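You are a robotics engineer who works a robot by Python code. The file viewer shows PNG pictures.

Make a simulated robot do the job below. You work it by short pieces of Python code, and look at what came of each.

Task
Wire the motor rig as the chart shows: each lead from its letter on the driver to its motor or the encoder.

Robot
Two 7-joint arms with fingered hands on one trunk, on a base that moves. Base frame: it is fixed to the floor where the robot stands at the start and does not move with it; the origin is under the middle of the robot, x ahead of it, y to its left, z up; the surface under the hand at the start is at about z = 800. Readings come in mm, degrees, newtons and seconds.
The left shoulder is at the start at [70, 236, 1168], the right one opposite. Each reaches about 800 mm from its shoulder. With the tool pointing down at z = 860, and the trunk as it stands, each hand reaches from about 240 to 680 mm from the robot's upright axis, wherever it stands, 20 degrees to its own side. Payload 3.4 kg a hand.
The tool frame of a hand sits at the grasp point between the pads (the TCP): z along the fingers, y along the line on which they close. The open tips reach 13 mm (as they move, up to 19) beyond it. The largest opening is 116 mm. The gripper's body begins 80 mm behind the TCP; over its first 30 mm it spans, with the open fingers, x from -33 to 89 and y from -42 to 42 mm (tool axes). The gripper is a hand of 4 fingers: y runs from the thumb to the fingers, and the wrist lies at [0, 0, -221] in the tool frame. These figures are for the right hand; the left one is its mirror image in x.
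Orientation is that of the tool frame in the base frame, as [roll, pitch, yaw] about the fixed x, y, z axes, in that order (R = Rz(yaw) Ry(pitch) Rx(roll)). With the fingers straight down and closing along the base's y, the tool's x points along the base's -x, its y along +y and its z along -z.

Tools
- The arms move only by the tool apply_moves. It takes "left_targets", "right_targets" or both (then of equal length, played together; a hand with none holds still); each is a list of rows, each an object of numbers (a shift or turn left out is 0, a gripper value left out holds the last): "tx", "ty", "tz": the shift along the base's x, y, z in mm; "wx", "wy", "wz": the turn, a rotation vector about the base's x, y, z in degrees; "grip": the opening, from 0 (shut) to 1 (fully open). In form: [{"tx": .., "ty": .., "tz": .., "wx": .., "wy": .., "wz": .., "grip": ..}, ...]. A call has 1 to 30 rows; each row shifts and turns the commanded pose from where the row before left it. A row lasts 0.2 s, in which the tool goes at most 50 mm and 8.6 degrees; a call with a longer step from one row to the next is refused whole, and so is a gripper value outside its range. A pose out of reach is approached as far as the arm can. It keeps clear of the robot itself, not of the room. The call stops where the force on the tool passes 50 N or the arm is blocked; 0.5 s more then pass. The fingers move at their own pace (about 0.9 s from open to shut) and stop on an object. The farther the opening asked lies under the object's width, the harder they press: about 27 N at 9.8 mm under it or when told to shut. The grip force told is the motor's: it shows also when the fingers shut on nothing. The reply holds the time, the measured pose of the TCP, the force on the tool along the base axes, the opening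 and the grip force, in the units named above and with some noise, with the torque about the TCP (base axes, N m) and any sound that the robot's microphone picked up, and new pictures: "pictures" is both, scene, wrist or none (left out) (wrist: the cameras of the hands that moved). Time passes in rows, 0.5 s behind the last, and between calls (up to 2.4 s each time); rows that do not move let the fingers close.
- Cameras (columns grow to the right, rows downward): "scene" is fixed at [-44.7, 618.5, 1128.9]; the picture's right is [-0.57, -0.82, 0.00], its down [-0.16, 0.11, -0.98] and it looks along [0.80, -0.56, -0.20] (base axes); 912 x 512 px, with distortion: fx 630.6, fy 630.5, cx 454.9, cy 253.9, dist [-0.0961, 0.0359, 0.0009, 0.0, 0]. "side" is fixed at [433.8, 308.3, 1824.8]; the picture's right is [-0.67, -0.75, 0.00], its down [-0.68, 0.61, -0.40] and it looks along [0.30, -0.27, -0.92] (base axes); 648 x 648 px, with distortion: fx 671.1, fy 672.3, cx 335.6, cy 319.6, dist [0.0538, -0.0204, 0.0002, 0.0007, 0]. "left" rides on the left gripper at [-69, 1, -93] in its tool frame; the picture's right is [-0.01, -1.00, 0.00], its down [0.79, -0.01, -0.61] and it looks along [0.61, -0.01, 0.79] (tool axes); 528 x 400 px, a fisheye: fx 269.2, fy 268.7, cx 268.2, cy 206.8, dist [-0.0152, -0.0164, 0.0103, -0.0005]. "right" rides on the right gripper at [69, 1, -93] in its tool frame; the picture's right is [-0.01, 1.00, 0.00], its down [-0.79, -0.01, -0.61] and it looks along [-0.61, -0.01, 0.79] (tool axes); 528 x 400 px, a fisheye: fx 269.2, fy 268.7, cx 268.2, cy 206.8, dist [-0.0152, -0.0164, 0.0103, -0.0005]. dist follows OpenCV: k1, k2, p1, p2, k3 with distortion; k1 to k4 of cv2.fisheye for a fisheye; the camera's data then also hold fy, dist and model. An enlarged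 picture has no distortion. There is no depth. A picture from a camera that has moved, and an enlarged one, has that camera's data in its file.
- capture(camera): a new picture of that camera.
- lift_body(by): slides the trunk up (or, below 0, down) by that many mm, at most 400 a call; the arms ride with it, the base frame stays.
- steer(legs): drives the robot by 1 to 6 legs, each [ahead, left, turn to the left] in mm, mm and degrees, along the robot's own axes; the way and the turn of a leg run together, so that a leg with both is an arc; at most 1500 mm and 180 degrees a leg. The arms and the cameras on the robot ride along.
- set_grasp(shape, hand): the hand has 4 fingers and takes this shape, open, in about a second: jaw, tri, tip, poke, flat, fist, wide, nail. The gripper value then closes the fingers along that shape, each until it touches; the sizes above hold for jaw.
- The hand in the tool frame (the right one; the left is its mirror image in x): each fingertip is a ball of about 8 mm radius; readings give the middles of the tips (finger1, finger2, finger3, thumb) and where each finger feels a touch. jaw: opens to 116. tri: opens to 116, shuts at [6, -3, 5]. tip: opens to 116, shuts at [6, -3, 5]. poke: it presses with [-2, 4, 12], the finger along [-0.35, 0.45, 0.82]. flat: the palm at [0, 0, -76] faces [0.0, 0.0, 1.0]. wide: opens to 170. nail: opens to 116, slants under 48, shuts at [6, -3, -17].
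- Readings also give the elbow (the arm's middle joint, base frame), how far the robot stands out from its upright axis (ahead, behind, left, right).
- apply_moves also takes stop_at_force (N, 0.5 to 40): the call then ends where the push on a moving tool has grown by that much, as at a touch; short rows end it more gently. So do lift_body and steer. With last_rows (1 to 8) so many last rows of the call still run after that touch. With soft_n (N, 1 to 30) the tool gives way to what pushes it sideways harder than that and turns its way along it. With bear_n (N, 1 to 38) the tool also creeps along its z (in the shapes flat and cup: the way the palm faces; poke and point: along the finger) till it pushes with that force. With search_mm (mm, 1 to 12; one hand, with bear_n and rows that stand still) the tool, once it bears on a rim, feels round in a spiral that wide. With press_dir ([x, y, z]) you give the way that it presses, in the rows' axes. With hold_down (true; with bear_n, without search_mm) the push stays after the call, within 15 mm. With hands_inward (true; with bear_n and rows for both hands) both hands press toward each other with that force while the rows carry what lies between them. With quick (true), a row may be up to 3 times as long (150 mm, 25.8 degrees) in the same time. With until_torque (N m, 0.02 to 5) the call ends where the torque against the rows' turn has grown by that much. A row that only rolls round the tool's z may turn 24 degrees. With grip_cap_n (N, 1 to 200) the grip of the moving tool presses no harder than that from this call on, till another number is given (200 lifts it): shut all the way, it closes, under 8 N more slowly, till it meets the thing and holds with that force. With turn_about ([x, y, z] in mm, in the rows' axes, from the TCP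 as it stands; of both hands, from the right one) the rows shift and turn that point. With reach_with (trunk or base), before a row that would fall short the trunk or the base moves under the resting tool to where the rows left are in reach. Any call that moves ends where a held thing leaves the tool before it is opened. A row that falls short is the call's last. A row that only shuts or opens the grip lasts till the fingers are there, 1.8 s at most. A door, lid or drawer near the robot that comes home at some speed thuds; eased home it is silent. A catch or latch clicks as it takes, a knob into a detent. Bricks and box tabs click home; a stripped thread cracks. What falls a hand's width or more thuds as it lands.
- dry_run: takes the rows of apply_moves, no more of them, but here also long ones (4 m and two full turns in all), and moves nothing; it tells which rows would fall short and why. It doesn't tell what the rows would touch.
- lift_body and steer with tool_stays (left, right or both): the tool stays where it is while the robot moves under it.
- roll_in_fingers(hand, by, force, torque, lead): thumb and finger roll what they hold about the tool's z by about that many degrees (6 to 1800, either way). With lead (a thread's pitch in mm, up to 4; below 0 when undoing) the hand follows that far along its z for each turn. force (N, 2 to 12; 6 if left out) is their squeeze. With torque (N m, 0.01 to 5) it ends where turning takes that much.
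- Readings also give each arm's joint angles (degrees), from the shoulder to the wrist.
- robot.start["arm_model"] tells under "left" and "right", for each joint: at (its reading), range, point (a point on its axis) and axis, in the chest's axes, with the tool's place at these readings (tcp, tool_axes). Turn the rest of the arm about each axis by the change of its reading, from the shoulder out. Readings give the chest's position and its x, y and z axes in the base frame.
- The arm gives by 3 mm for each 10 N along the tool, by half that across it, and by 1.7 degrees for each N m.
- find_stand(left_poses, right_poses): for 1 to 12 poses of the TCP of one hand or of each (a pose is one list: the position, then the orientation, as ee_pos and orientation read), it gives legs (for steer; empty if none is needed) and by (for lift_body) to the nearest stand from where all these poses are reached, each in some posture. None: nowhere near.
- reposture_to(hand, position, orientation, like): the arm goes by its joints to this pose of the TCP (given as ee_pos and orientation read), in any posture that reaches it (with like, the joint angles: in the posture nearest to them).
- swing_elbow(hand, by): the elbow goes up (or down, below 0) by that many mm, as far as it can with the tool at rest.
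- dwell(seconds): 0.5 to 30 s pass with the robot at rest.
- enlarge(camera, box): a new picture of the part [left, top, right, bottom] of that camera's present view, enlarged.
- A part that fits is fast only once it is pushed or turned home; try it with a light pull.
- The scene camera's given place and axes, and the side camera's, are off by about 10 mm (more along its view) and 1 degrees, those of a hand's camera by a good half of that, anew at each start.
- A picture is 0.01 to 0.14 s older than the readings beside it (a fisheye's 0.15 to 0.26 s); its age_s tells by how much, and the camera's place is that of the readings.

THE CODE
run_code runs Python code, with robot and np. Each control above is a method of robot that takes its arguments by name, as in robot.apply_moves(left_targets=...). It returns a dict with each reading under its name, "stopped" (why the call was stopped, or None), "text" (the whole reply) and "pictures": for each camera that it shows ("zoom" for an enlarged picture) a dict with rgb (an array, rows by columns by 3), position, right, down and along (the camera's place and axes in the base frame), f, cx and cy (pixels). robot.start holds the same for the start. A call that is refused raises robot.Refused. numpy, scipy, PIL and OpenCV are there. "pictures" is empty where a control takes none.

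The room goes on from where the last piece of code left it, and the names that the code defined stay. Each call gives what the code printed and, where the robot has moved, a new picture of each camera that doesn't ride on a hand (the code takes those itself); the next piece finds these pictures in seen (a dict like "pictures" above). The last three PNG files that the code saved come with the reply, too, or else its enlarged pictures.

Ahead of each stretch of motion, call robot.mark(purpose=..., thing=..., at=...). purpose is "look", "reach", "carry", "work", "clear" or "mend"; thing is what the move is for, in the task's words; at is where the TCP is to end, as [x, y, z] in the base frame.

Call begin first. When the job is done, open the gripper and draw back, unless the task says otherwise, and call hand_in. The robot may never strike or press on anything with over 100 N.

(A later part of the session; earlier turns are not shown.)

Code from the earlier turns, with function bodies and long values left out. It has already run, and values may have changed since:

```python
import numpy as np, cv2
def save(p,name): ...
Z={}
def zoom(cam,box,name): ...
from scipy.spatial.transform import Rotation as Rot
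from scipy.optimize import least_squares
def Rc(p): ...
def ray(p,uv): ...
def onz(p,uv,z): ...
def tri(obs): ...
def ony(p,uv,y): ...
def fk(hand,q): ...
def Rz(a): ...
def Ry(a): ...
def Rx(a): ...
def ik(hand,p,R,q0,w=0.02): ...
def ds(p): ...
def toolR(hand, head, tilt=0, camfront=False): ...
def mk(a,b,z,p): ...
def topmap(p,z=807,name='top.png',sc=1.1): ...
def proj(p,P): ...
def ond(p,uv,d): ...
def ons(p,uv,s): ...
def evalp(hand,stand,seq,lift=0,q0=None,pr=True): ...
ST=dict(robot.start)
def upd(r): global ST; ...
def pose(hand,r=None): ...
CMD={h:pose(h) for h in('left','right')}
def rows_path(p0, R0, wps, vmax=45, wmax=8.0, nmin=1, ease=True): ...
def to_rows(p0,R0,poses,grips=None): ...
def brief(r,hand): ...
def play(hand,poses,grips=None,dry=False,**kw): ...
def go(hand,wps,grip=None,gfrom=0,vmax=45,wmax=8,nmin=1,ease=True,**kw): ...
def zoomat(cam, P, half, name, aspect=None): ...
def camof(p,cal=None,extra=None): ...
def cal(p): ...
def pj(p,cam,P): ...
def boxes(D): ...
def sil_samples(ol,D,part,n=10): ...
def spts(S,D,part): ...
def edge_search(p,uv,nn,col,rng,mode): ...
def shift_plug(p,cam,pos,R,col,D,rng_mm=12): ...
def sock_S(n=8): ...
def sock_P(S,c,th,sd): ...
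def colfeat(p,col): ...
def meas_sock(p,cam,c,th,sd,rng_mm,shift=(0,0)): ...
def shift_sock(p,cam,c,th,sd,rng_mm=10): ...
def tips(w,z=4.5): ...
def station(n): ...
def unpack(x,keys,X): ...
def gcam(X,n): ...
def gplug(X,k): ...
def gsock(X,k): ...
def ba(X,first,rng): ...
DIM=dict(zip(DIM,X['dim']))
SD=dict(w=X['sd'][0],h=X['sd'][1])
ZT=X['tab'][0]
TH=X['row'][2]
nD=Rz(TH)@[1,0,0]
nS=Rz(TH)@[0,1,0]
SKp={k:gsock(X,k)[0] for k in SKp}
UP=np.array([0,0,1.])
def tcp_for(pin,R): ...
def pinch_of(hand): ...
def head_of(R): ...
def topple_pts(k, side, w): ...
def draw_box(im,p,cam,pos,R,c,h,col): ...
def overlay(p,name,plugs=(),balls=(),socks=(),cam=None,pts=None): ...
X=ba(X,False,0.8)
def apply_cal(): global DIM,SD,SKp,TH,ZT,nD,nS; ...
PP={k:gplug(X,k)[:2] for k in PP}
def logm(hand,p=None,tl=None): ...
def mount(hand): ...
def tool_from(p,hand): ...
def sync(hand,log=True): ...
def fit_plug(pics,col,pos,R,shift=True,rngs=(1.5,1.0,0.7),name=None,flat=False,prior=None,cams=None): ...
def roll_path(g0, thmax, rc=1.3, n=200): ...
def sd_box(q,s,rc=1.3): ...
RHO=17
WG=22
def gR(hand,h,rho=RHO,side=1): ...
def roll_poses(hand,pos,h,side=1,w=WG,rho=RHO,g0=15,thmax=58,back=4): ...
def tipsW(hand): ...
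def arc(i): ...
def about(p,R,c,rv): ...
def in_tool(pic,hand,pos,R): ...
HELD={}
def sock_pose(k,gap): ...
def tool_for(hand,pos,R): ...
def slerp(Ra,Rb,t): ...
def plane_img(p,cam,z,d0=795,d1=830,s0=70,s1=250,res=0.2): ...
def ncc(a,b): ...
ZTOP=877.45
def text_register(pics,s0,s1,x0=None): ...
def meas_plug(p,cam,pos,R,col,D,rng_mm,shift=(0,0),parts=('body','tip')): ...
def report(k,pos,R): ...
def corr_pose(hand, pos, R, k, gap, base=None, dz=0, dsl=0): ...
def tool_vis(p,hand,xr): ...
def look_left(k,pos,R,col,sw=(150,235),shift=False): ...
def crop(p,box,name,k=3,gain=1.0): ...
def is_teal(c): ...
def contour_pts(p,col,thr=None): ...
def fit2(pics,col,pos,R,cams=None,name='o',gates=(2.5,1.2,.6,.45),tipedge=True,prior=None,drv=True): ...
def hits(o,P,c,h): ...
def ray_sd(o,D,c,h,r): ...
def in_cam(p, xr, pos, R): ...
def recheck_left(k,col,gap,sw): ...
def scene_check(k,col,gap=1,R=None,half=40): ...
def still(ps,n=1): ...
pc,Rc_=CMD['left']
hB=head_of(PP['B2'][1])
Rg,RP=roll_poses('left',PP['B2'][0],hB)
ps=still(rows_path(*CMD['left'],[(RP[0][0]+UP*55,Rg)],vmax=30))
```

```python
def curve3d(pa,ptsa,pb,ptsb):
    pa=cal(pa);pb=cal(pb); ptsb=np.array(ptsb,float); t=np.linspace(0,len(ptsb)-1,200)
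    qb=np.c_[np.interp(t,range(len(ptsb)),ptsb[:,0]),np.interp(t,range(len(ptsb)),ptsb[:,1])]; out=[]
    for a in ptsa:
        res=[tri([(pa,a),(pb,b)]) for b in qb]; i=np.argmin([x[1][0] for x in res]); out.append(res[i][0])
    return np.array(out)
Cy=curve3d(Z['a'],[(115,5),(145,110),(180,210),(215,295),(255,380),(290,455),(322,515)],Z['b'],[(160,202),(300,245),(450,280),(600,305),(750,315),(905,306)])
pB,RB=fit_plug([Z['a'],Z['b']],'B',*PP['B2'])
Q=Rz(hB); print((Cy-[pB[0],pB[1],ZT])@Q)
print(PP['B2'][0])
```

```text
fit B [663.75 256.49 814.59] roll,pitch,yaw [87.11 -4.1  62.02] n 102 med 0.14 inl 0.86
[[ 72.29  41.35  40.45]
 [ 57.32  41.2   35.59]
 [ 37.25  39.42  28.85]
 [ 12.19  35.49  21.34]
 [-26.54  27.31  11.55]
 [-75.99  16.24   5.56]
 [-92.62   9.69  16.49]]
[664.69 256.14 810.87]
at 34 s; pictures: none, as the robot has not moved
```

```python
BODY=boxes(DIM)['body']; TIPB=(np.array([17.1,0,0]),np.array([3.96,DIM['tw']/2,DIM['tt']/2]),DIM['tr'])
def dirs(p,cam,q):
    D=np.c_[(q-[p['cx'],p['cy']])/p['f'],np.ones(len(q))]@cam[1]; return D/np.linalg.norm(D,axis=1)[:,None]
def fit3(pics,col,pos,R,stand=False,sock=None,name='o',gates=(3,1.5,.7,.45),tipedge=True,prior=None,xr0=None,camsig=1.5,shift=False,quiet=False):
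    # plug pose and the hand camera's correction together; stand: the plug is upright on the table
    pos=np.array(pos,float); CP=[]; xr=np.zeros(6) if xr0 is None else xr0.copy(); xc=xr.copy()
    mov=[p['cam'] in('left','right') for p in pics]
    def getcams(xr): return [camof(p,extra=xr if m else None) for p,m in zip(pics,mov)]
    for p in pics:
        q,n,c=contour_pts(p,col); ok=~is_teal(c); CP.append((q[ok],n[ok],c[ok]))
    dil=np.zeros(len(pics))
    for it,g in enumerate(gates):
        SEL=[];ME=[];MS=[]; cams=getcams(xr)
        for i,(p,cam,(q,n,c)) in enumerate(zip(pics,cams,CP)):
            sh=np.zeros(2)
            if shift and it==0:
                s=shift_plug(p,cam,pos,R,col,DIM,shift); sh=s[0] if s else sh
            o=R.T@(cam[0]-pos); Dl=dirs(p,cam,q-sh)@R; D2=dirs(p,cam,q-sh+n)@R; sc=p['f']/((pos-cam[0])@cam[1][2])
            sb=ray_sd(o,Dl,*BODY); st=ray_sd(o,Dl,*TIPB); gb=(ray_sd(o,D2,*BODY)-sb)*sc; gt=(ray_sd(o,D2,*TIPB)-st)*sc
            front=o[0]>13; mb=(np.abs(sb)<g)&(gb>.75); mt=(np.abs(st)<g)&(gt<-.75)&(sb<-.5)&front&(c.sum(1)>150)
            if front: mb&=st>0.4
            mb&=c.sum(1)>75 if o[0]<13 and False else mb
            SEL.append((mb,mt,sc))
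            if tipedge and it>0: ME+=[(i,)+m for m in meas_plug(p,cam,pos,R,col,DIM,g+.2,parts=('tip',))]
            if sock is not None and mov[i]:
                s=shift_sock(p,cam,SKp[sock],TH,SD,6) if it==0 else (np.zeros(2),1)
                if s is not None:
                    S,m,nn,ssc=meas_sock(p,cam,SKp[sock],TH,SD,min(g,1.0),s[0]); P=sock_P(S,SKp[sock],TH,SD)
                    Dq=P-cam[0]; Dq=Dq/np.linalg.norm(Dq,axis=1)[:,None]@R
                    v=(ray_sd(o,Dq,*BODY)>.8)&(ray_sd(o,Dq,*TIPB)>.8) if len(S) else np.zeros(0,bool)
                    MS.append((i,P[v],m[v],nn[v],ssc))
        def f(x):
            RR=R@Rot.from_rotvec(np.radians(x[3:6])).as_matrix(); pp=pos+x[:3]; o=[]; cams=getcams(x[6:12])
            for i,(p,cam,(q,n,c),(mb,mt,sc)) in enumerate(zip(pics,cams,CP,SEL)):
                ol=RR.T@(cam[0]-pp)
                if mb.any(): o.append((ray_sd(ol,dirs(p,cam,q[mb])@RR,*BODY)-x[12+i]/sc)/.2)
                if mt.any(): o.append((ray_sd(ol,dirs(p,cam,q[mt])@RR,*TIPB)+x[12+i]/sc)/.25)
            for i,part,S,m,nn,sc in ME:
                if len(S): o.append(np.repeat(((pj(pics[i],cams[i],spts(S,DIM,part)@RR.T+pp)-m)*nn).sum(1)/sc/0.2,3))
            for i,P,m,nn,sc in MS:
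                if len(P): o.append(np.repeat(((pj(pics[i],cams[i],P)-m)*nn).sum(1)/sc/0.12,4))
            f.n=sum(map(len,o)); o.append(x[:6]/np.array([5,5,5,10,10,10])); o.append(np.repeat(x[12:]/1.0,8))
            o.append(np.repeat((x[6:12]-xc)/np.array([camsig]*3+[.12]*3)/3,9))
            if stand: o.append(np.repeat([(pp[2]-ZT-DIM['W']/2)/.6,RR[2,0]/.03,RR[2,2]/.03],40))
            if prior is not None: o.append(prior(pp,RR,x[6:12]))
            return np.concatenate(o)
        s=least_squares(f,np.r_[np.zeros(6),xr,dil],loss='cauchy' if it else 'soft_l1'); pos=pos+s.x[:3]; R=R@Rot.from_rotvec(np.radians(s.x[3:6])).as_matrix(); xr=s.x[6:12]; dil=s.x[12:]
    e=np.abs(s.fun[:f.n])*.2; J=s.jac; sg=np.sqrt(np.diag(np.linalg.inv(J.T@J)))[:9]*2
    if not quiet: print('fit3',col,pos,'rpy',Rot.from_matrix(R).as_euler('xyz',degrees=True),'n',[(int(a.sum()),int(b.sum())) for a,b,_ in SEL],[len(m[1]) for m in MS],'med %.2f'%np.median(e),'xr',xr,'dil',dil,'sig',sg)
    if name:
        for i,(p,cam) in enumerate(zip(pics,getcams(xr))):
            pts=[CP[i][0][SEL[i][0]|SEL[i][1]]]+[m[3] for m in ME if m[0]==i and len(m[3])]+[m[2] for m in MS if m[0]==i]
            overlay(p,name+str(i),[(pos,R)],cam=cam,pts=np.vstack(pts),socks=[SKp[sock]] if sock else ())
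    return pos,R,xr
pB,RB,xr=fit3([Z['a'],Z['b']],'B',*PP['B2'],stand=True,shift=5)
PP['B2']=(pB,RB); hB=head_of(RB)
print(CMD['left'][0]); CMD['left']=tool_vis(Z['a'],'left',xr); print(CMD['left'][0])
Rg,RP=roll_poses('left',pB,hB); u=-(Rz(hB)@[0,1,0]); p0=RP[0][0]
ps=still(rows_path(*CMD['left'],[(p0+u*10+UP*25,Rg),(p0+u*10+UP*4,Rg),(p0+UP*1.5,Rg)],vmax=14,ease=False),2)
r=play('left',ps); logm('left')
zoomat('left',pB,100,'a');zoomat('scene',pB+[0,0,5],55,'b');
pB,RB,xr=fit3([Z['a'],Z['b']],'B',*PP['B2'],stand=True,shift=3)
print(tool_vis(Z['a'],'left',xr)[0]-CMD['left'][0])
```

```text
fit3 B [678.88 247.01 810.88] rpy [89.88  0.08 61.06] n [(69, 13), (33, 0)] [] med 0.09 xr [16.19 -3.84  3.63 -0.03 -0.03  0.03] dil [-0.29 -0.25] sig [0.58 0.31 0.19 0.46 0.42 0.43 0.9  0.79 0.96]
[642.94 242.44 882.94]
[658.81 234.22 884.12]
t 36.0 stopped None | left [642.4, 240.8, 829.9] [-163.0, -4.7, -120.3] F [0.6, 0.4, -0.2] M [-0.03, 0.0, 0.0] w 21.8 gf 0.1
   > left_mean force: [-0.25, -0.15, -0.22]
   > right_mean force: [-0.26, -0.02, 0.06]
   > left joints allow a turn about the tool's z of: [200.0, -150.0]
fit3 B [671.41 252.67 810.87] rpy [90.08 -1.06 54.38] n [(4, 0), (118, 0)] [] med 0.13 xr [-4.12 -0.38  0.   -0.01  0.03  0.01] dil [-0.03 -0.31] sig [0.65 0.35 0.19 0.55 1.75 0.66 0.96 3.03 3.  ]
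[-18.9   10.5   -1.69]
at 36 s; pictures: scene, side, b.png, o0.png, o1.png
```

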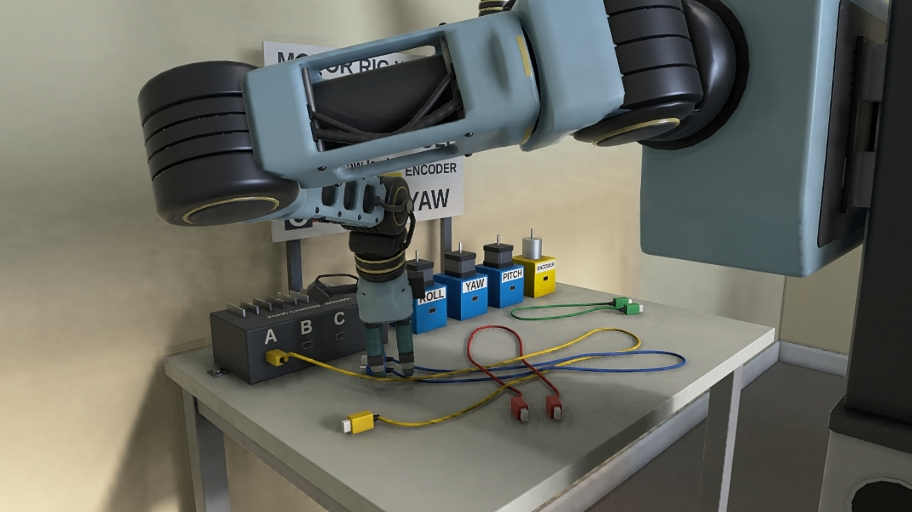

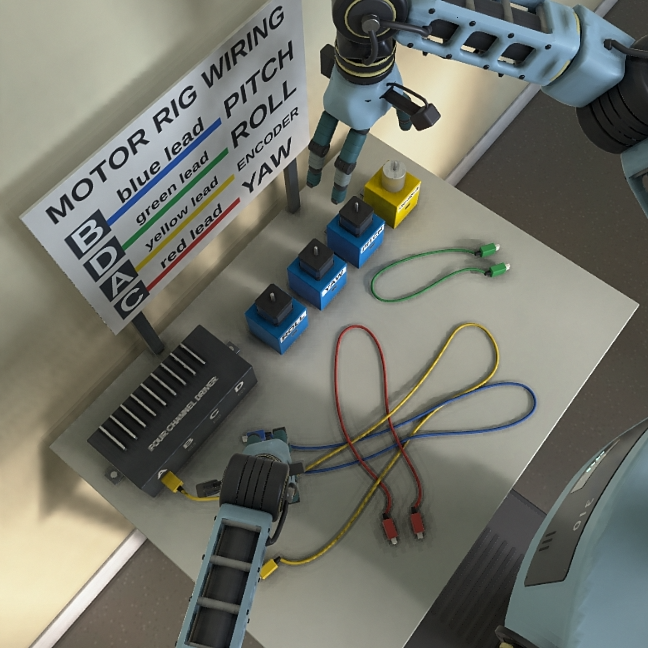

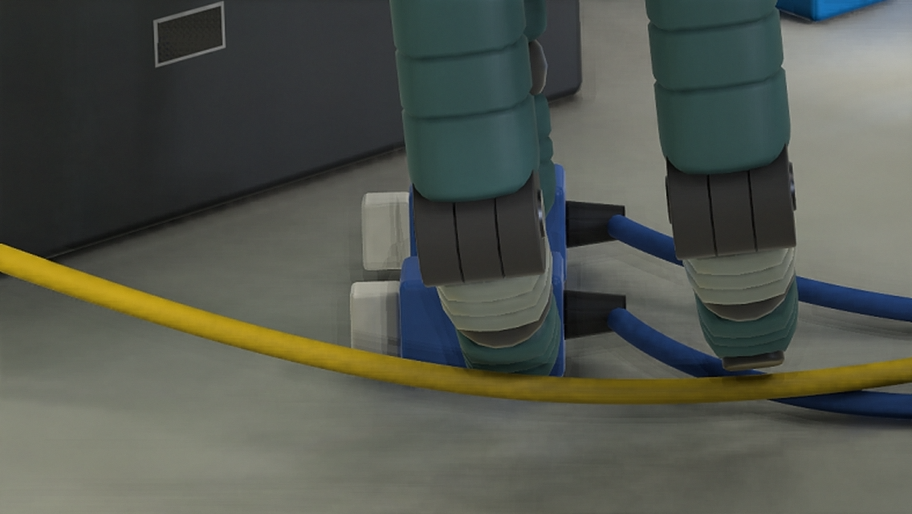

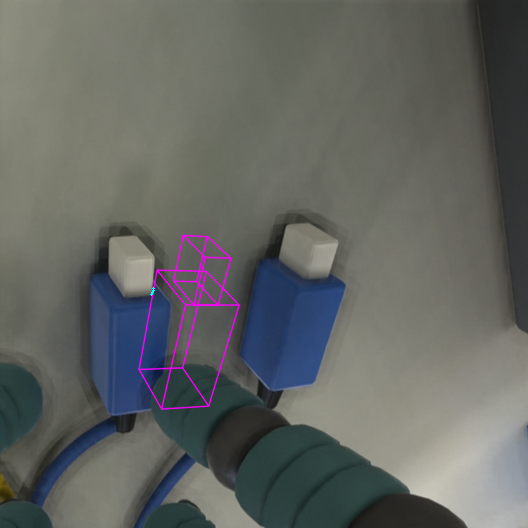

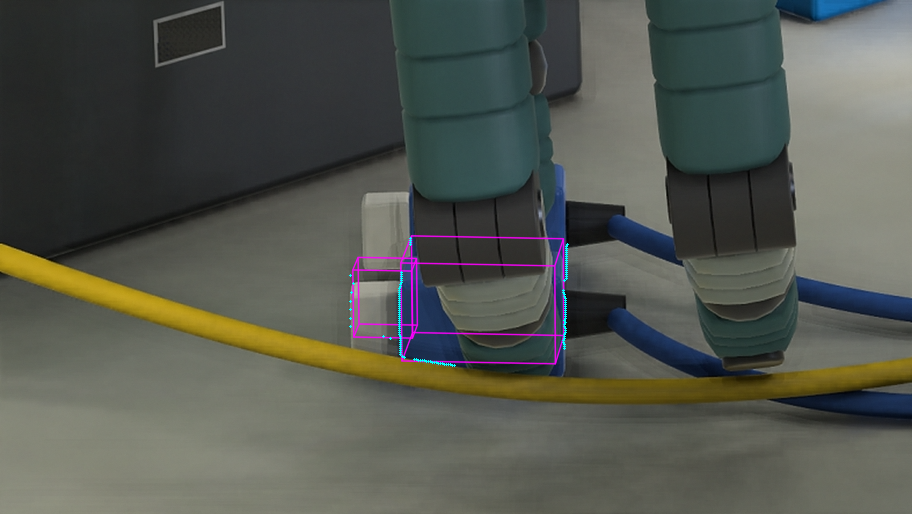

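```python
PP['B2']=gplug(X,'B2')[:2]
def locate(hand,k,half=85,shift=5,name='o'):
    # the standing plug as the hand camera sees it; the commanded pose is put into that frame
    z=zoomat(hand,PP[k][0],half,'a'); p0=PP[k][0]
    pos,R,xr=fit3([z],k[0],*PP[k],stand=True,shift=shift,name=name,prior=lambda p,RR,x:np.repeat((p-p0)[:2]/3.0,3))
    return pos,R,xr,z
pB,RB,xr,z=locate('left','B2'); tv=tool_vis(z,'left',xr)
hB=head_of(RB); _,RP=roll_poses('left',pB,hB); print('to start of roll (fwd,left,up)',Rz(hB).T@(RP[0][0]-tv[0]))
```

```text
fit3 B [663.98 257.06 810.88] rpy [89.95 -0.02 60.56] n [(181, 38)] [] med 0.03 xr [ 0.4  -0.61  1.21 -0.    0.    0.01] dil [-0.26] sig [2.32 2.43 0.19 0.38 0.34 0.43 2.23 1.86 1.75]
to start of roll (fwd,left,up) [ 2.24  1.19 -0.15]
at 36 s; pictures: a.png, o0.png
```

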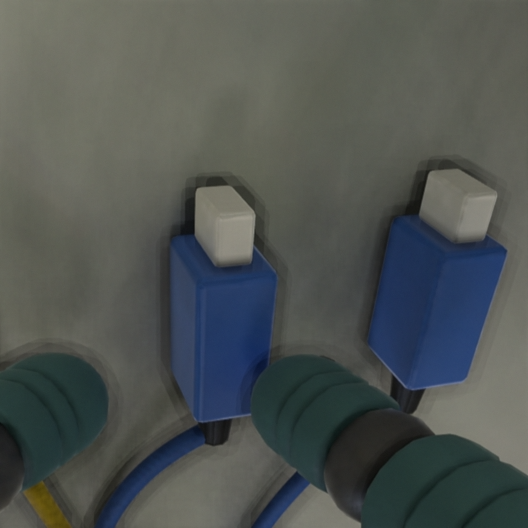

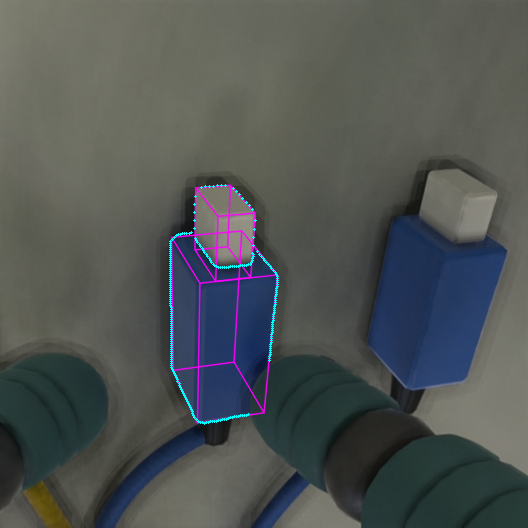

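```python
def touch_roll(hand,pos,h,tv,thing,side=1,back=4,iend=165):
    CMD[hand]=tv; Rg,RP=roll_poses(hand,pos,h,side,back=back); p0=RP[0][0]
    robot.mark(purpose='work',thing=thing,at=list(map(float,RP[-1][0])))
    z0=min(0.,tv[0][2]-p0[2]-.5)
    r=play(hand,[(p0+UP*z,Rg) for z in np.arange(z0,-5.6,-.9)],stop_at_force=1.5)
    t=ST['text']; touching=(hand+'_touch') in t
    if not r['stopped'] and not touching: print('NO TOUCH'); return False
    pc=p0.copy(); CMD[hand]=(pc,Rg)
    arc=lambda i:pc+(RP[i][0]-p0)-RP[i][1]*(1.3 if r['stopped'] else .6)
    u=-side*(Rz(h)@[0,1,0]); ax=u*np.cos(np.radians(RHO))+UP*np.sin(np.radians(RHO))
    ps=[(arc(i),Rg) for i in np.linspace(15,iend,6).astype(int)]; e=ps[-1][0]
    ps+=[(e,Rg),(e+ax*1.2,Rg),(e+ax*1.2,Rg)]
    r=play(hand,ps,[None]*7+[9/116]*2,grip_cap_n=3); print(r[hand+'_fingertips']); return True
def held_fit(hand,col,a,M,half=75,name='o',shift=3):
    z=zoomat(hand,pose(hand)[0]+pose(hand)[1]@a,half,'a'); tp,tR=tool_from(z,hand)
    pos,R,xr=fit3([z],col,tp+tR@a,tR@M,camsig=.01,name=name,shift=shift); a,M=in_cam(z,xr,pos,R)
    print('held',a,Rot.from_matrix(M).as_euler('xyz',degrees=True)); return a,M
def Mrel(roll,pitch=5,yaw=180): return Rot.from_euler('xyz',[roll,pitch,yaw],degrees=True).as_matrix()
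if touch_roll('left',pB,hB,tv,'blue lead'):
    a,M=held_fit('left','B',np.array([-22.5,-1,5.8]),Mrel(-18))
```

```text
t 38.0 stopped stopped in row 6 (left hand): the force on the tool changed by as much as was asked; the commanded pose now lies on the row's line, as far along as the tool got | left [641.3, 243.1, 824.5] [-163.0, -4.5, -120.7] F [-0.5, 0.3, 1.4] M [0.01, -0.02, -0.02] w 21.7 gf 0.1
   > left_touch: [-, -, -, [-18.1, -17.1, 11.9]]
   > left joints allow a turn about the tool's z of: [200.0, -150.0]
   > stopped in row 6 (left hand): the force on the tool changed by as much as was asked; the commanded pose now lies on the row's line, as far along as the tool got
t 40.2 stopped None | left [655.3, 237.3, 819.8] [-163.2, -4.7, -120.8] F [-0.5, -0.4, 0.3] M [0.0, -0.02, -0.01] w 20.6 gf 2.9
   > left_touch: [[-20.3, 6.0, 6.3], -, -, [-18.5, -12.2, 6.4]]
   > left joints allow a turn about the tool's z of: [200.0, -150.0]
[[-19.3, 12.8, 3.9], [18.7, 12.2, 3.0], [18.5, -11.1, 2.9], [-18.9, -19.2, 4.2]]
fit3 B [670.1  254.31 814.94] rpy [141.64  -6.28  68.87] n [(186, 71)] [] med 0.04 xr [-0.  0. -0. -0. -0. -0.] dil [0.2] sig [0.46 0.43 0.4  0.81 0.5  0.42 0.02 0.02 0.02]
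held [-23.05  -3.81   5.46] [-22.05  13.24 173.82]
at 41 s; pictures: scene, side, a.png, o0.png
```

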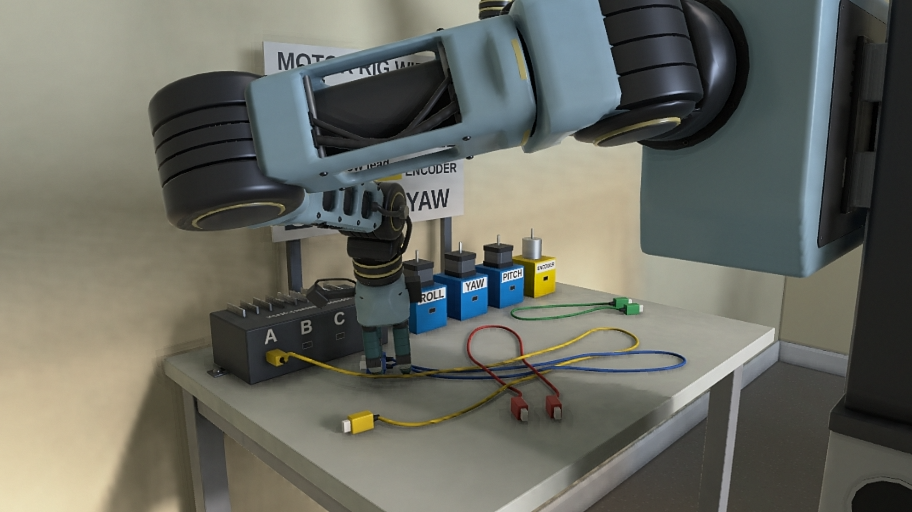

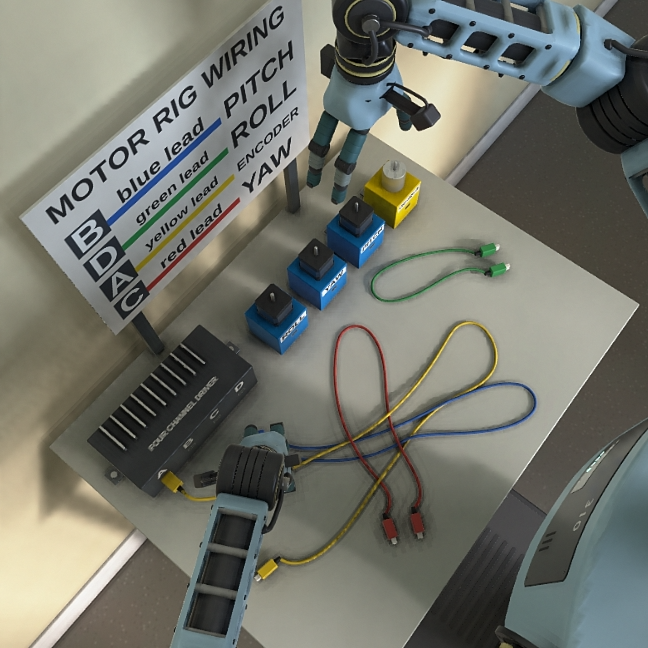

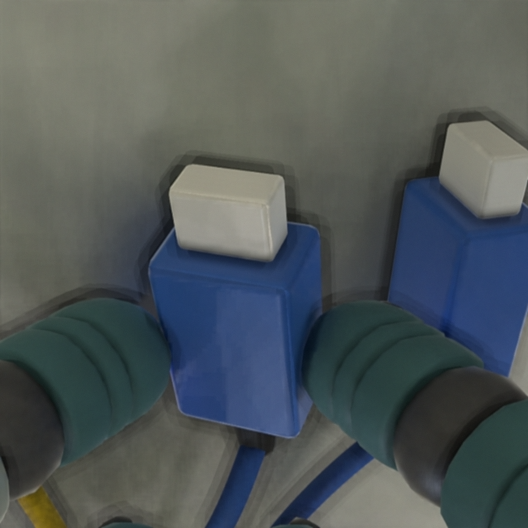

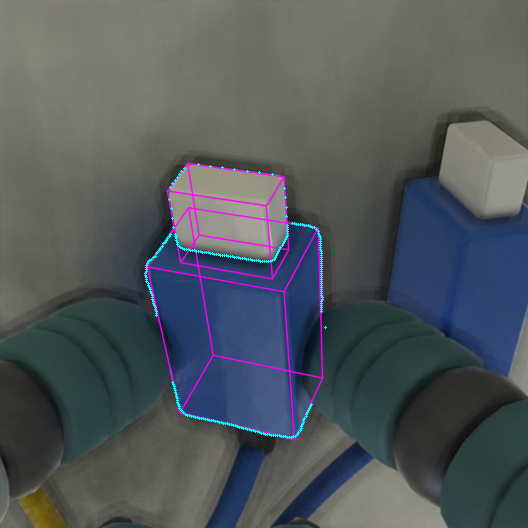

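```python
def unroll(hand,h,side=1,shift=0,down=0,ang=15,extra=None):
    pc,Rc_=CMD[hand]; f=Rz(h)@[1,0,0]; l=side*(Rz(h)@[0,1,0]); sg=np.sign((Rc_@[0,1,0])@l)
    cl=pc+Rc_@[-19,16*sg,4]; ps=[]
    for t in (.27,.6,.87,1):
        p,R=about(pc,Rc_,cl,f*side*ang*t); ps.append((p+l*shift*t-UP*down*t,R))
    return play(hand,ps)
r=unroll('left',hB,shift=6,down=.8); print(r['left_fingertips'])
a,M=held_fit('left','B',np.array([-22.5,-2.5,5.2]),Mrel(-8,6,177))
```

```text
t 44.2 stopped None | left [650.8, 238.7, 813.8] [-177.8, -5.2, -119.8] F [1.5, -0.1, 1.1] M [-0.01, 0.01, -0.02] w 18.3 gf 3.0
   > left_touch: [[-18.6, 4.8, 3.1], -, -, [-18.3, -12.3, 5.9]]
   > left joints allow a turn about the tool's z of: [190.0, -150.0]
[[-18.3, 12.1, 3.2], [18.3, 11.1, 3.5], [18.5, -11.1, 2.9], [-18.9, -19.2, 4.2]]
fit3 B [665.34 254.94 810.06] rpy [174.85   0.07  66.95] n [(196, 73)] [] med 0.04 xr [ 0.  0. -0. -0. -0. -0.] dil [-0.05] sig [0.45 0.44 0.4  0.76 0.64 0.34 0.02 0.02 0.02]
held [-22.3   -3.34   3.99] [ -3.56   5.44 173.38]
at 44 s; pictures: scene, side, a.png, o0.png
```

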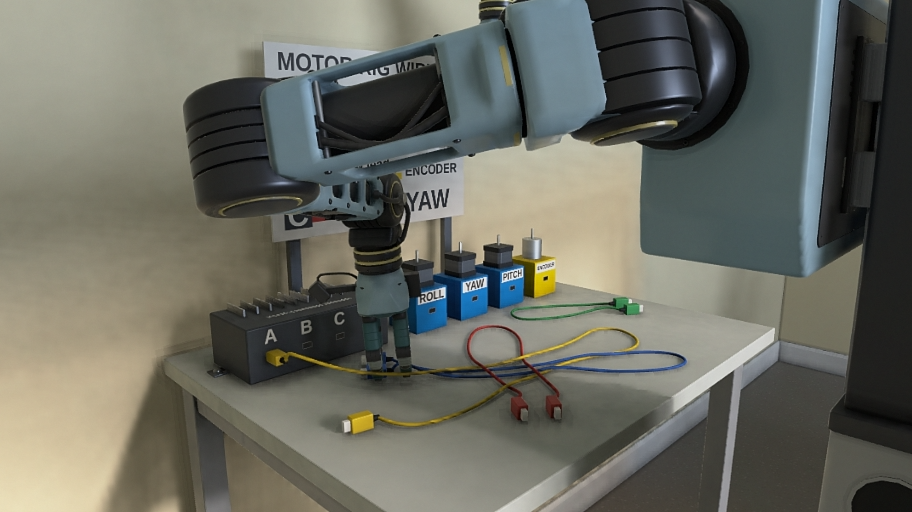

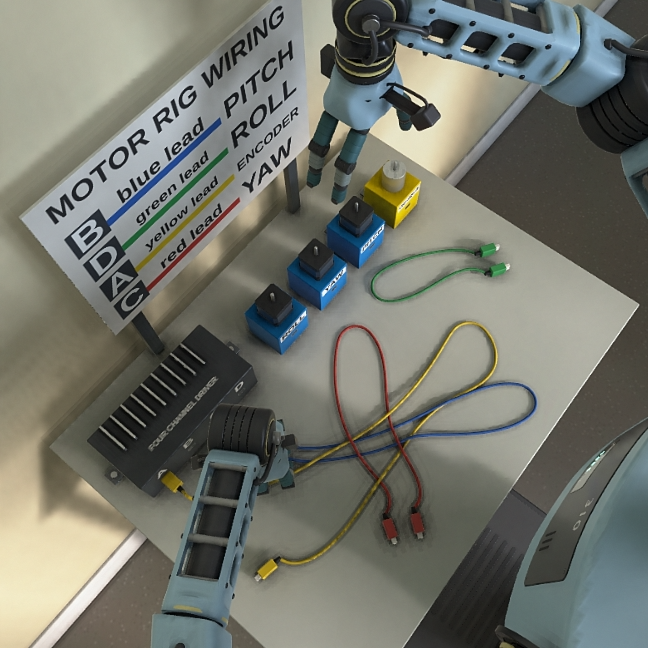

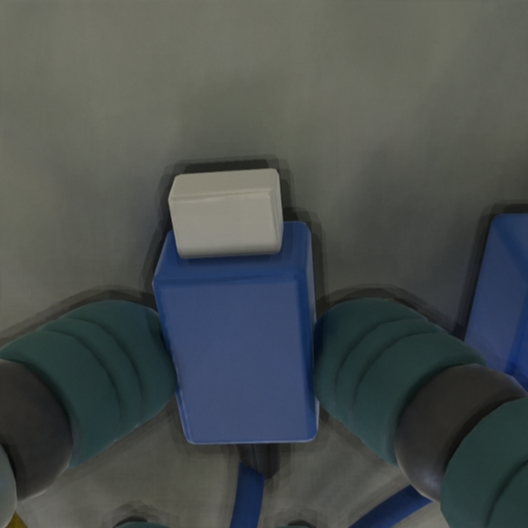

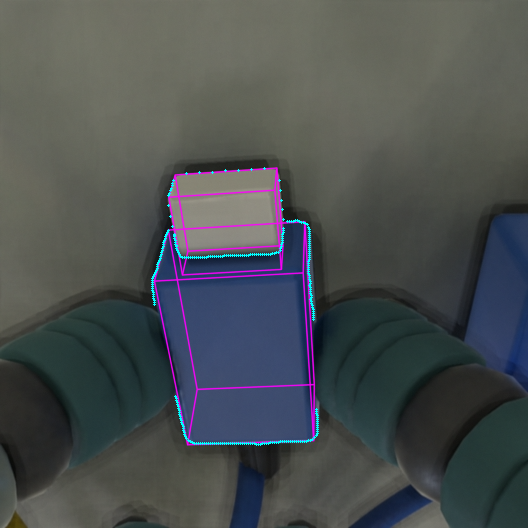

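```python
HELD['left']=(np.array([-22.3,-1.5,4.5]),Mrel(-3,5,177))
pt,Rt=tool_for('left',*sock_pose('B',32)); pc,Rc_=CMD['left']
robot.mark(purpose='carry',thing='blue lead',at=list(map(float,tool_for('left',*sock_pose('B',0))[0])))
ps=[(pc,Rc_),(pc+UP*3,Rc_)]+still(rows_path(pc+UP*3,Rc_,[(pc+UP*24+(pt-pc)*[.2,.2,0],slerp(Rc_,Rt,.25)),(pt,Rt)],vmax=18,wmax=8),2)
r=play('left',ps,[8/116]*len(ps),grip_cap_n=20); print(r['left_fingertips']); logm('left')
a,M=held_fit('left','B',*HELD['left'],half=60)
zoomat('scene',sock_pose('B',32)[0]+nD*5,60,'b');
```

```text
t 47.2 stopped None | left [678.0, 310.9, 839.0] [177.6, -5.0, -173.1] F [-0.4, -0.2, -0.6] M [0.01, -0.02, 0.01] w 17.1 gf 19.7
   > left_mean force: [-0.18, -0.4, 0.22]
   > left_touch: [[-19.1, 6.0, 2.7], -, -, [-18.8, -12.0, 4.5]]
   > right_mean force: [-0.08, -0.25, 0.12]
   > left joints allow a turn about the tool's z of: [120.0, -220.0]
[[-18.6, 11.4, 3.6], [18.7, 6.1, 0.2], [18.6, -4.6, 0.1], [-18.5, -16.8, 3.4]]
fit3 B [698.35 311.14 834.43] rpy [179.18   0.38  11.69] n [(231, 96)] [] med 0.04 xr [-0.  0. -0. -0.  0.  0.] dil [-1.47] sig [0.43 0.46 0.39 0.74 0.67 0.35 0.02 0.02 0.02]
held [-21.96  -2.46   3.78] [ -3.58   4.38 175.03]
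at 47 s; pictures: scene, side, a.png, o0.png, b.png
```

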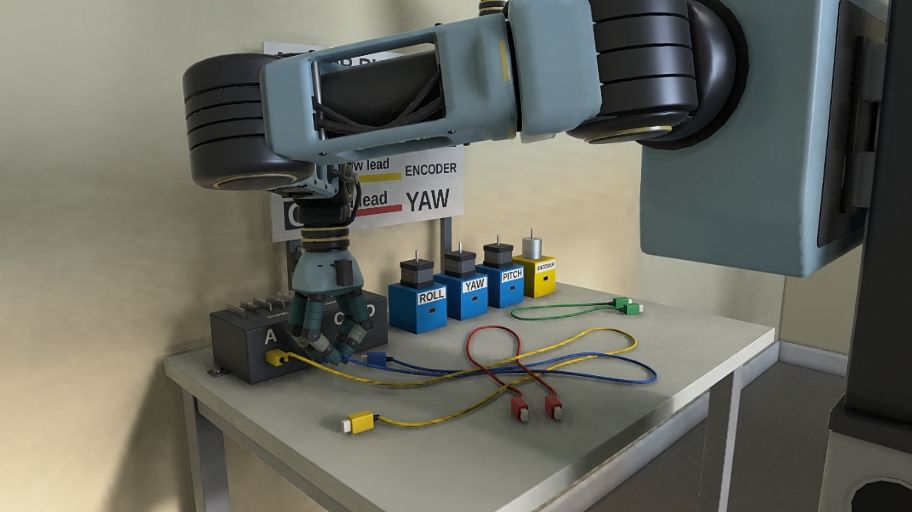

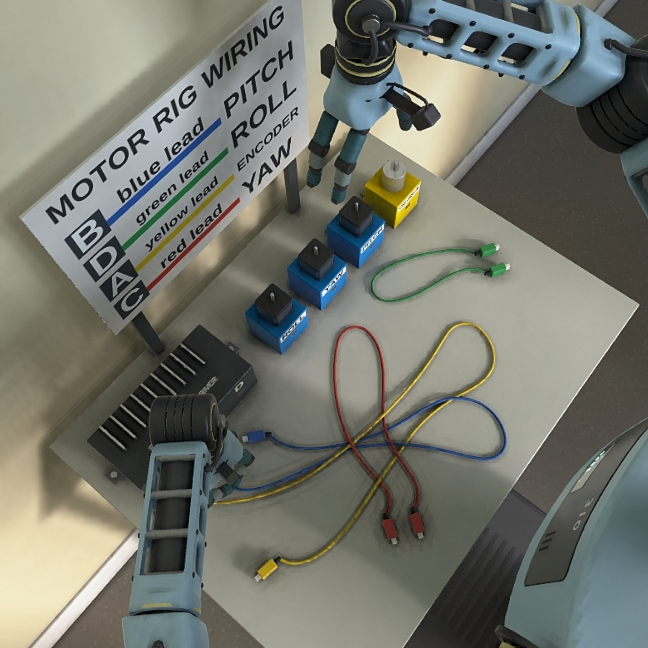

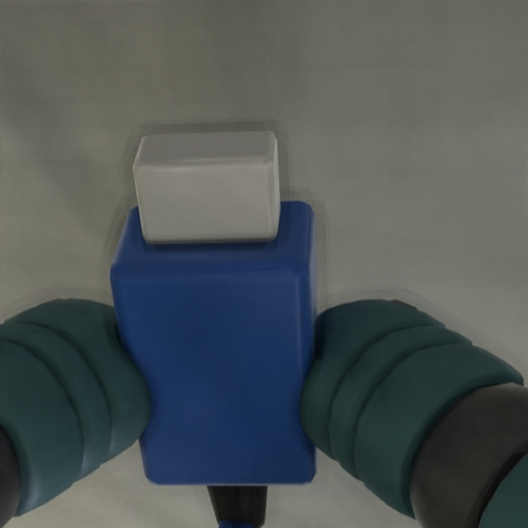

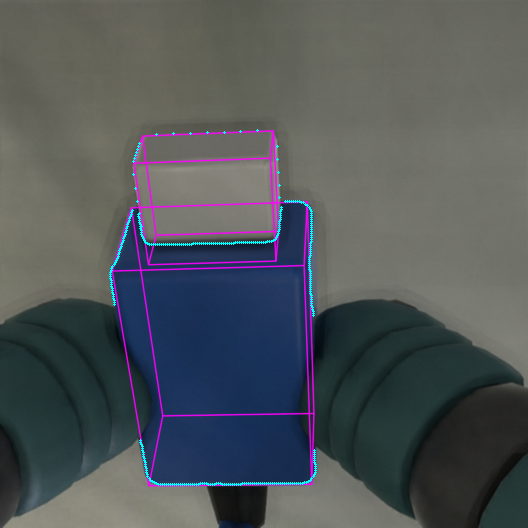

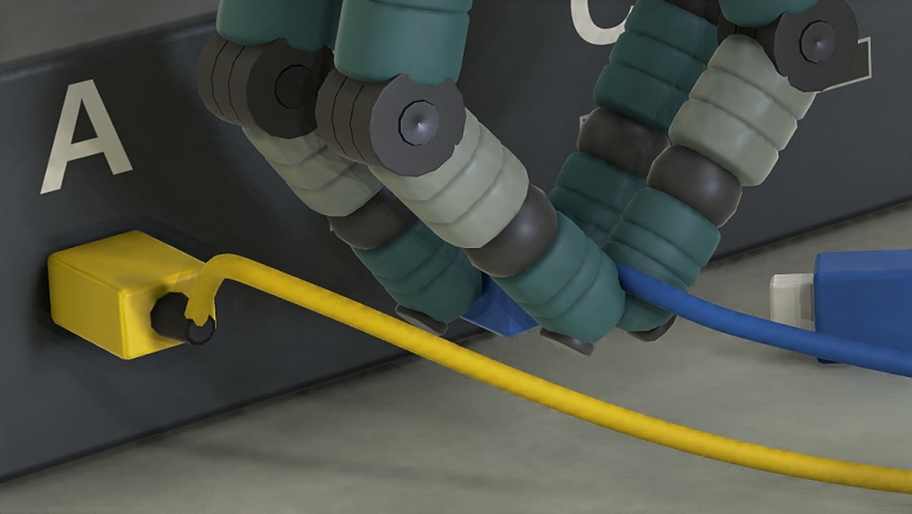

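```python
def look_left(k,col,sw,tipedge=True,gates=(2,1,.6,.45),rigid=False,scene=True):
    a,M=HELD['left']; tp,tR=pose('left'); pos=tp+tR@a
    z1=zoomat('left',pos+nD*3,56,'w1'); z2=zoomat('left',np.array(SKp[k])*[1,1,0]+UP*ZTOP+nD*28+nS*((sw[0]+sw[1])/2-SKp[k]@nS),115,'w2'); z3=zoomat('scene',pos+nD*15,40,'w3')
    xr=text_register([z2],*sw); tp,tR=tool_vis(z1,'left',xr); pos,R=tp+tR@a,tR@M; print('rigid:',end=' '); report(k,pos,R); R0=R.copy()
    pr=(lambda p,RR:np.repeat(Rot.from_matrix(RR@R0.T).as_rotvec(degrees=True)/.3,10)) if rigid else None
    pos,R=fit2([z1,z3] if scene else [z1],col,pos,R,cams=[camof(z1,extra=xr),camof(z3)],tipedge=tipedge,gates=gates,prior=pr); report(k,pos,R)
    return pos,R,xr,z1
HELD['left']=(a,M)
pos,R,xr,z1=look_left('B','B',(135,225))
print(in_cam(z1,xr,pos,R)[0]); save(Z['w2'],'w2.png')
```

```text
numpy/_core/fromnumeric.py:3860: RuntimeWarning: Mean of empty slice.
  return _methods._mean(a, axis=axis, dtype=dtype,
numpy/_core/_methods.py:144: RuntimeWarning: invalid value encountered in scalar divide
  ret = ret.dtype.type(ret / rcount)
register [0. 0. 0. 0. 0. 0.] rms nan
rigid: socket B tip off d,s,z [-25.34   0.71  -1.61] roll,pitch,yaw [-0.82  0.38  1.91]
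fit2 B [698.02 311.14 833.92] rpy [178.79   0.57  11.81] n [(254, 100), (40, 0)] med 0.06 dil [-1.04  0.35] sig [0.11 0.05 0.14 0.65 0.54 0.24]
socket B tip off d,s,z [-25.67   0.82  -2.19] roll,pitch,yaw [-1.21  0.57  2.03]
[-21.67  -2.44   4.32]
at 47 s; pictures: o0.png, o1.png, w2.png
```

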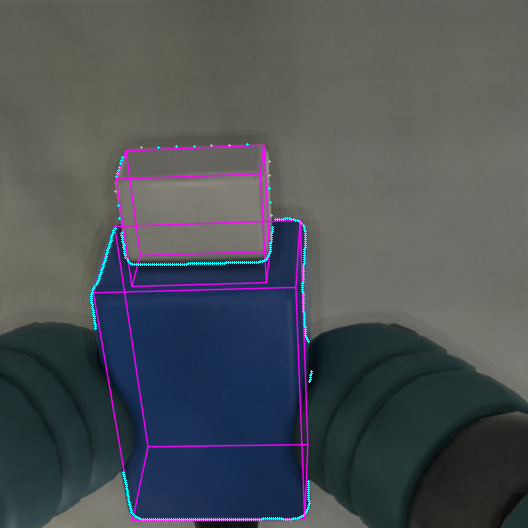

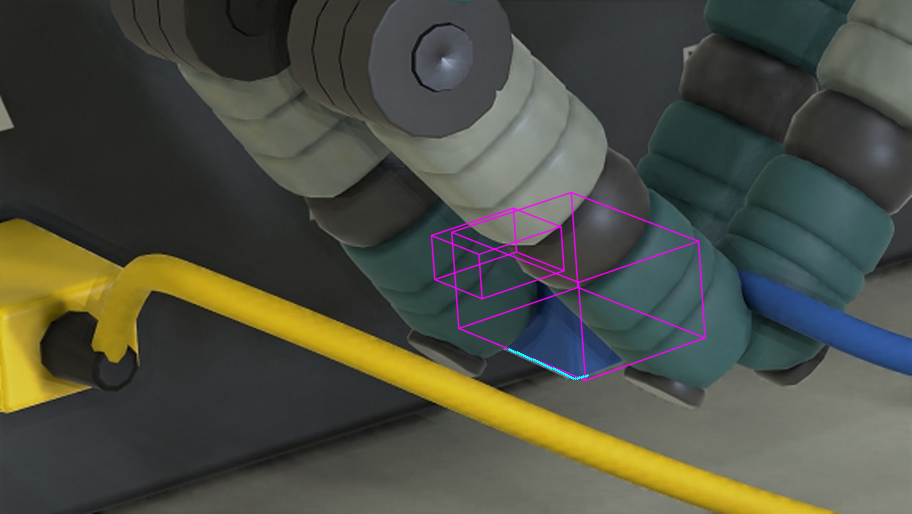

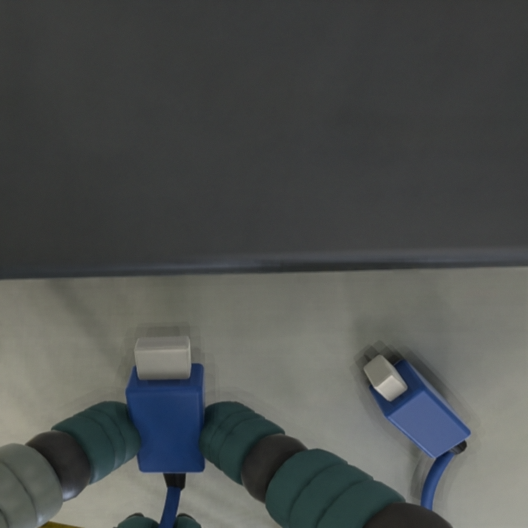

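```python
a2,M2=in_cam(z1,xr,pos,R); HELD['left']=((a+a2)/2,slerp(M,M2,.5))
CMD['left']=tool_vis(z1,'left',xr)
r=play('left',still(rows_path(*CMD['left'],[tool_for('left',*sock_pose('B',12.5))],vmax=8,ease=False),2))
pos,R,xr,z1=look_left('B','B',(135,225),tipedge=False,rigid=True,gates=(1.2,.6,.45)); save(Z['w2'],'w2.png')
```

```text
t 48.4 stopped None | left [698.8, 315.7, 841.0] [176.5, -4.9, -175.0] F [0.1, -0.1, -0.2] M [-0.04, 0.03, 0.03] w 17.1 gf 19.8
   > left_mean force: [-0.02, -0.05, -0.4]
   > left_touch: [[-19.2, 6.2, 3.2], -, -, [-18.6, -12.2, 3.9]]
   > right_mean force: [-0.01, 0.22, 0.31]
   > left joints allow a turn about the tool's z of: [120.0, -220.0]
register [-0.66 -0.39  0.28 -0.    0.   -0.02] rms 0.16
rigid: socket B tip off d,s,z [-4.71  1.22 -1.18] roll,pitch,yaw [ 0.05  0.35 -0.07]
fit2 B [718.49 315.8  834.96] rpy [-179.97    0.34    9.67] n [(123, 0), (51, 0)] med 0.04 dil [-1.26 -0.02] sig [0.13 0.08 0.11 0.19 0.19 0.19]
socket B tip off d,s,z [-4.69  1.14 -1.07] roll,pitch,yaw [ 0.03  0.34 -0.12]
at 48 s; pictures: scene, side, o0.png, o1.png, w2.png
```

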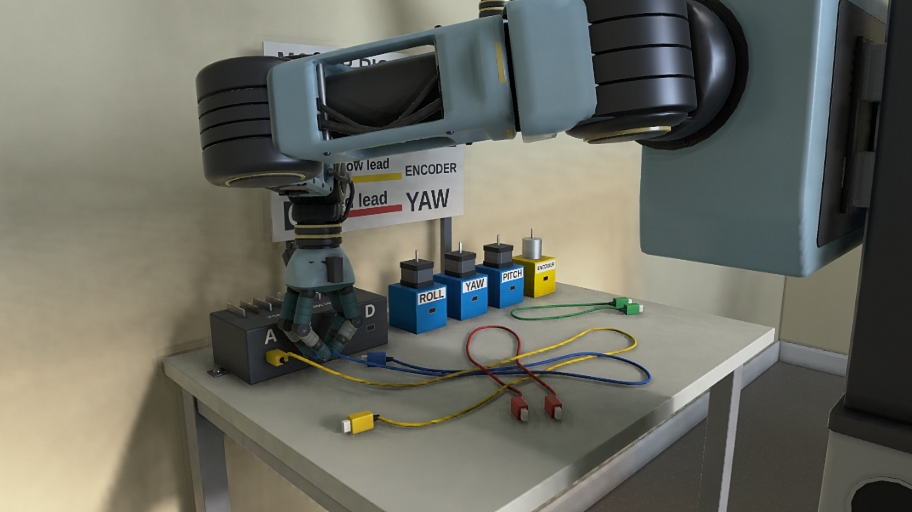

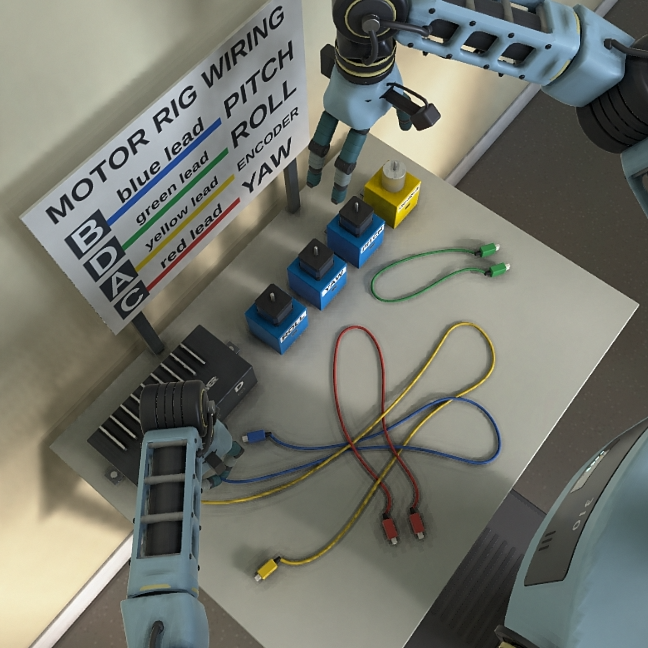

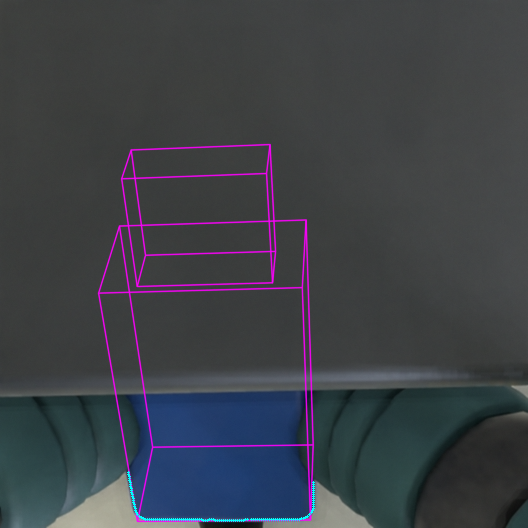

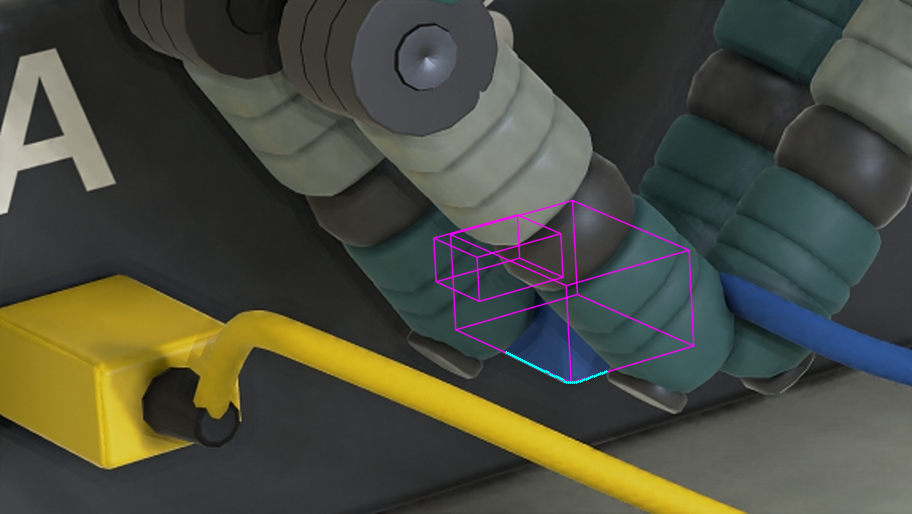

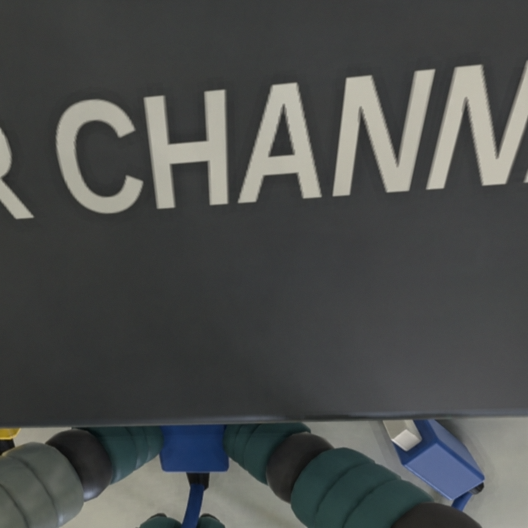

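```python
def push_in(hand,k,pos,R,thing,dz=0.25,extra=7.0,stop=15):
    e,_=report(k,pos,R); pc,Rc_=CMD[hand]
    p1,R1=corr_pose(hand,pos,R,k,8-e[0],dz=dz); L=-e[0]+8.2+extra
    robot.mark(purpose='work',thing=thing,at=list(map(float,p1+nD*(-e[0]+8.2))))
    steps=np.r_[.5,np.linspace(1.8,L,int(np.ceil((L-1.8)/1.5))+1)]
    r=play(hand,[(p1+nD*a,R1) for a in steps],stop_at_force=stop); return r
CMD['left']=tool_vis(z1,'left',xr)
r=push_in('left','B',pos,R,'blue lead')
_=scene_check('B','B',0)
```

```text
socket B tip off d,s,z [-4.69  1.14 -1.07] roll,pitch,yaw [ 0.03  0.34 -0.12]
t 52.0 stopped stopped in row 15 (left hand): the force on the tool changed by as much as was asked; the commanded pose now lies on the row's line, as far along as the tool got | left [710.0, 316.0, 842.3] [176.3, -4.8, -174.9] F [-7.0, -0.1, 0.1] M [0.05, -0.01, 0.04] w 17.1 gf 19.9
   > left_touch: [[-19.2, 5.9, 2.7], -, -, [-17.7, -12.1, 4.0]]
   > left joints allow a turn about the tool's z of: [120.0, -220.0]
   > heard: snap
   > stopped in row 15 (left hand): the force on the tool changed by as much as was asked; the commanded pose now lies on the row's line, as far along as the tool got
fit2 B [731.23 316.8  836.  ] rpy [179.98   0.11   9.87] n [(50, 0)] med 0.03 dil [-0.] sig [0.52 0.15 0.2  0.63 0.58 0.61]
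socket B tip off d,s,z [8.03 0.03 0.06] roll,pitch,yaw [-0.02  0.11  0.09]
at 52 s; pictures: scene, side, w3.png, o0.png
```

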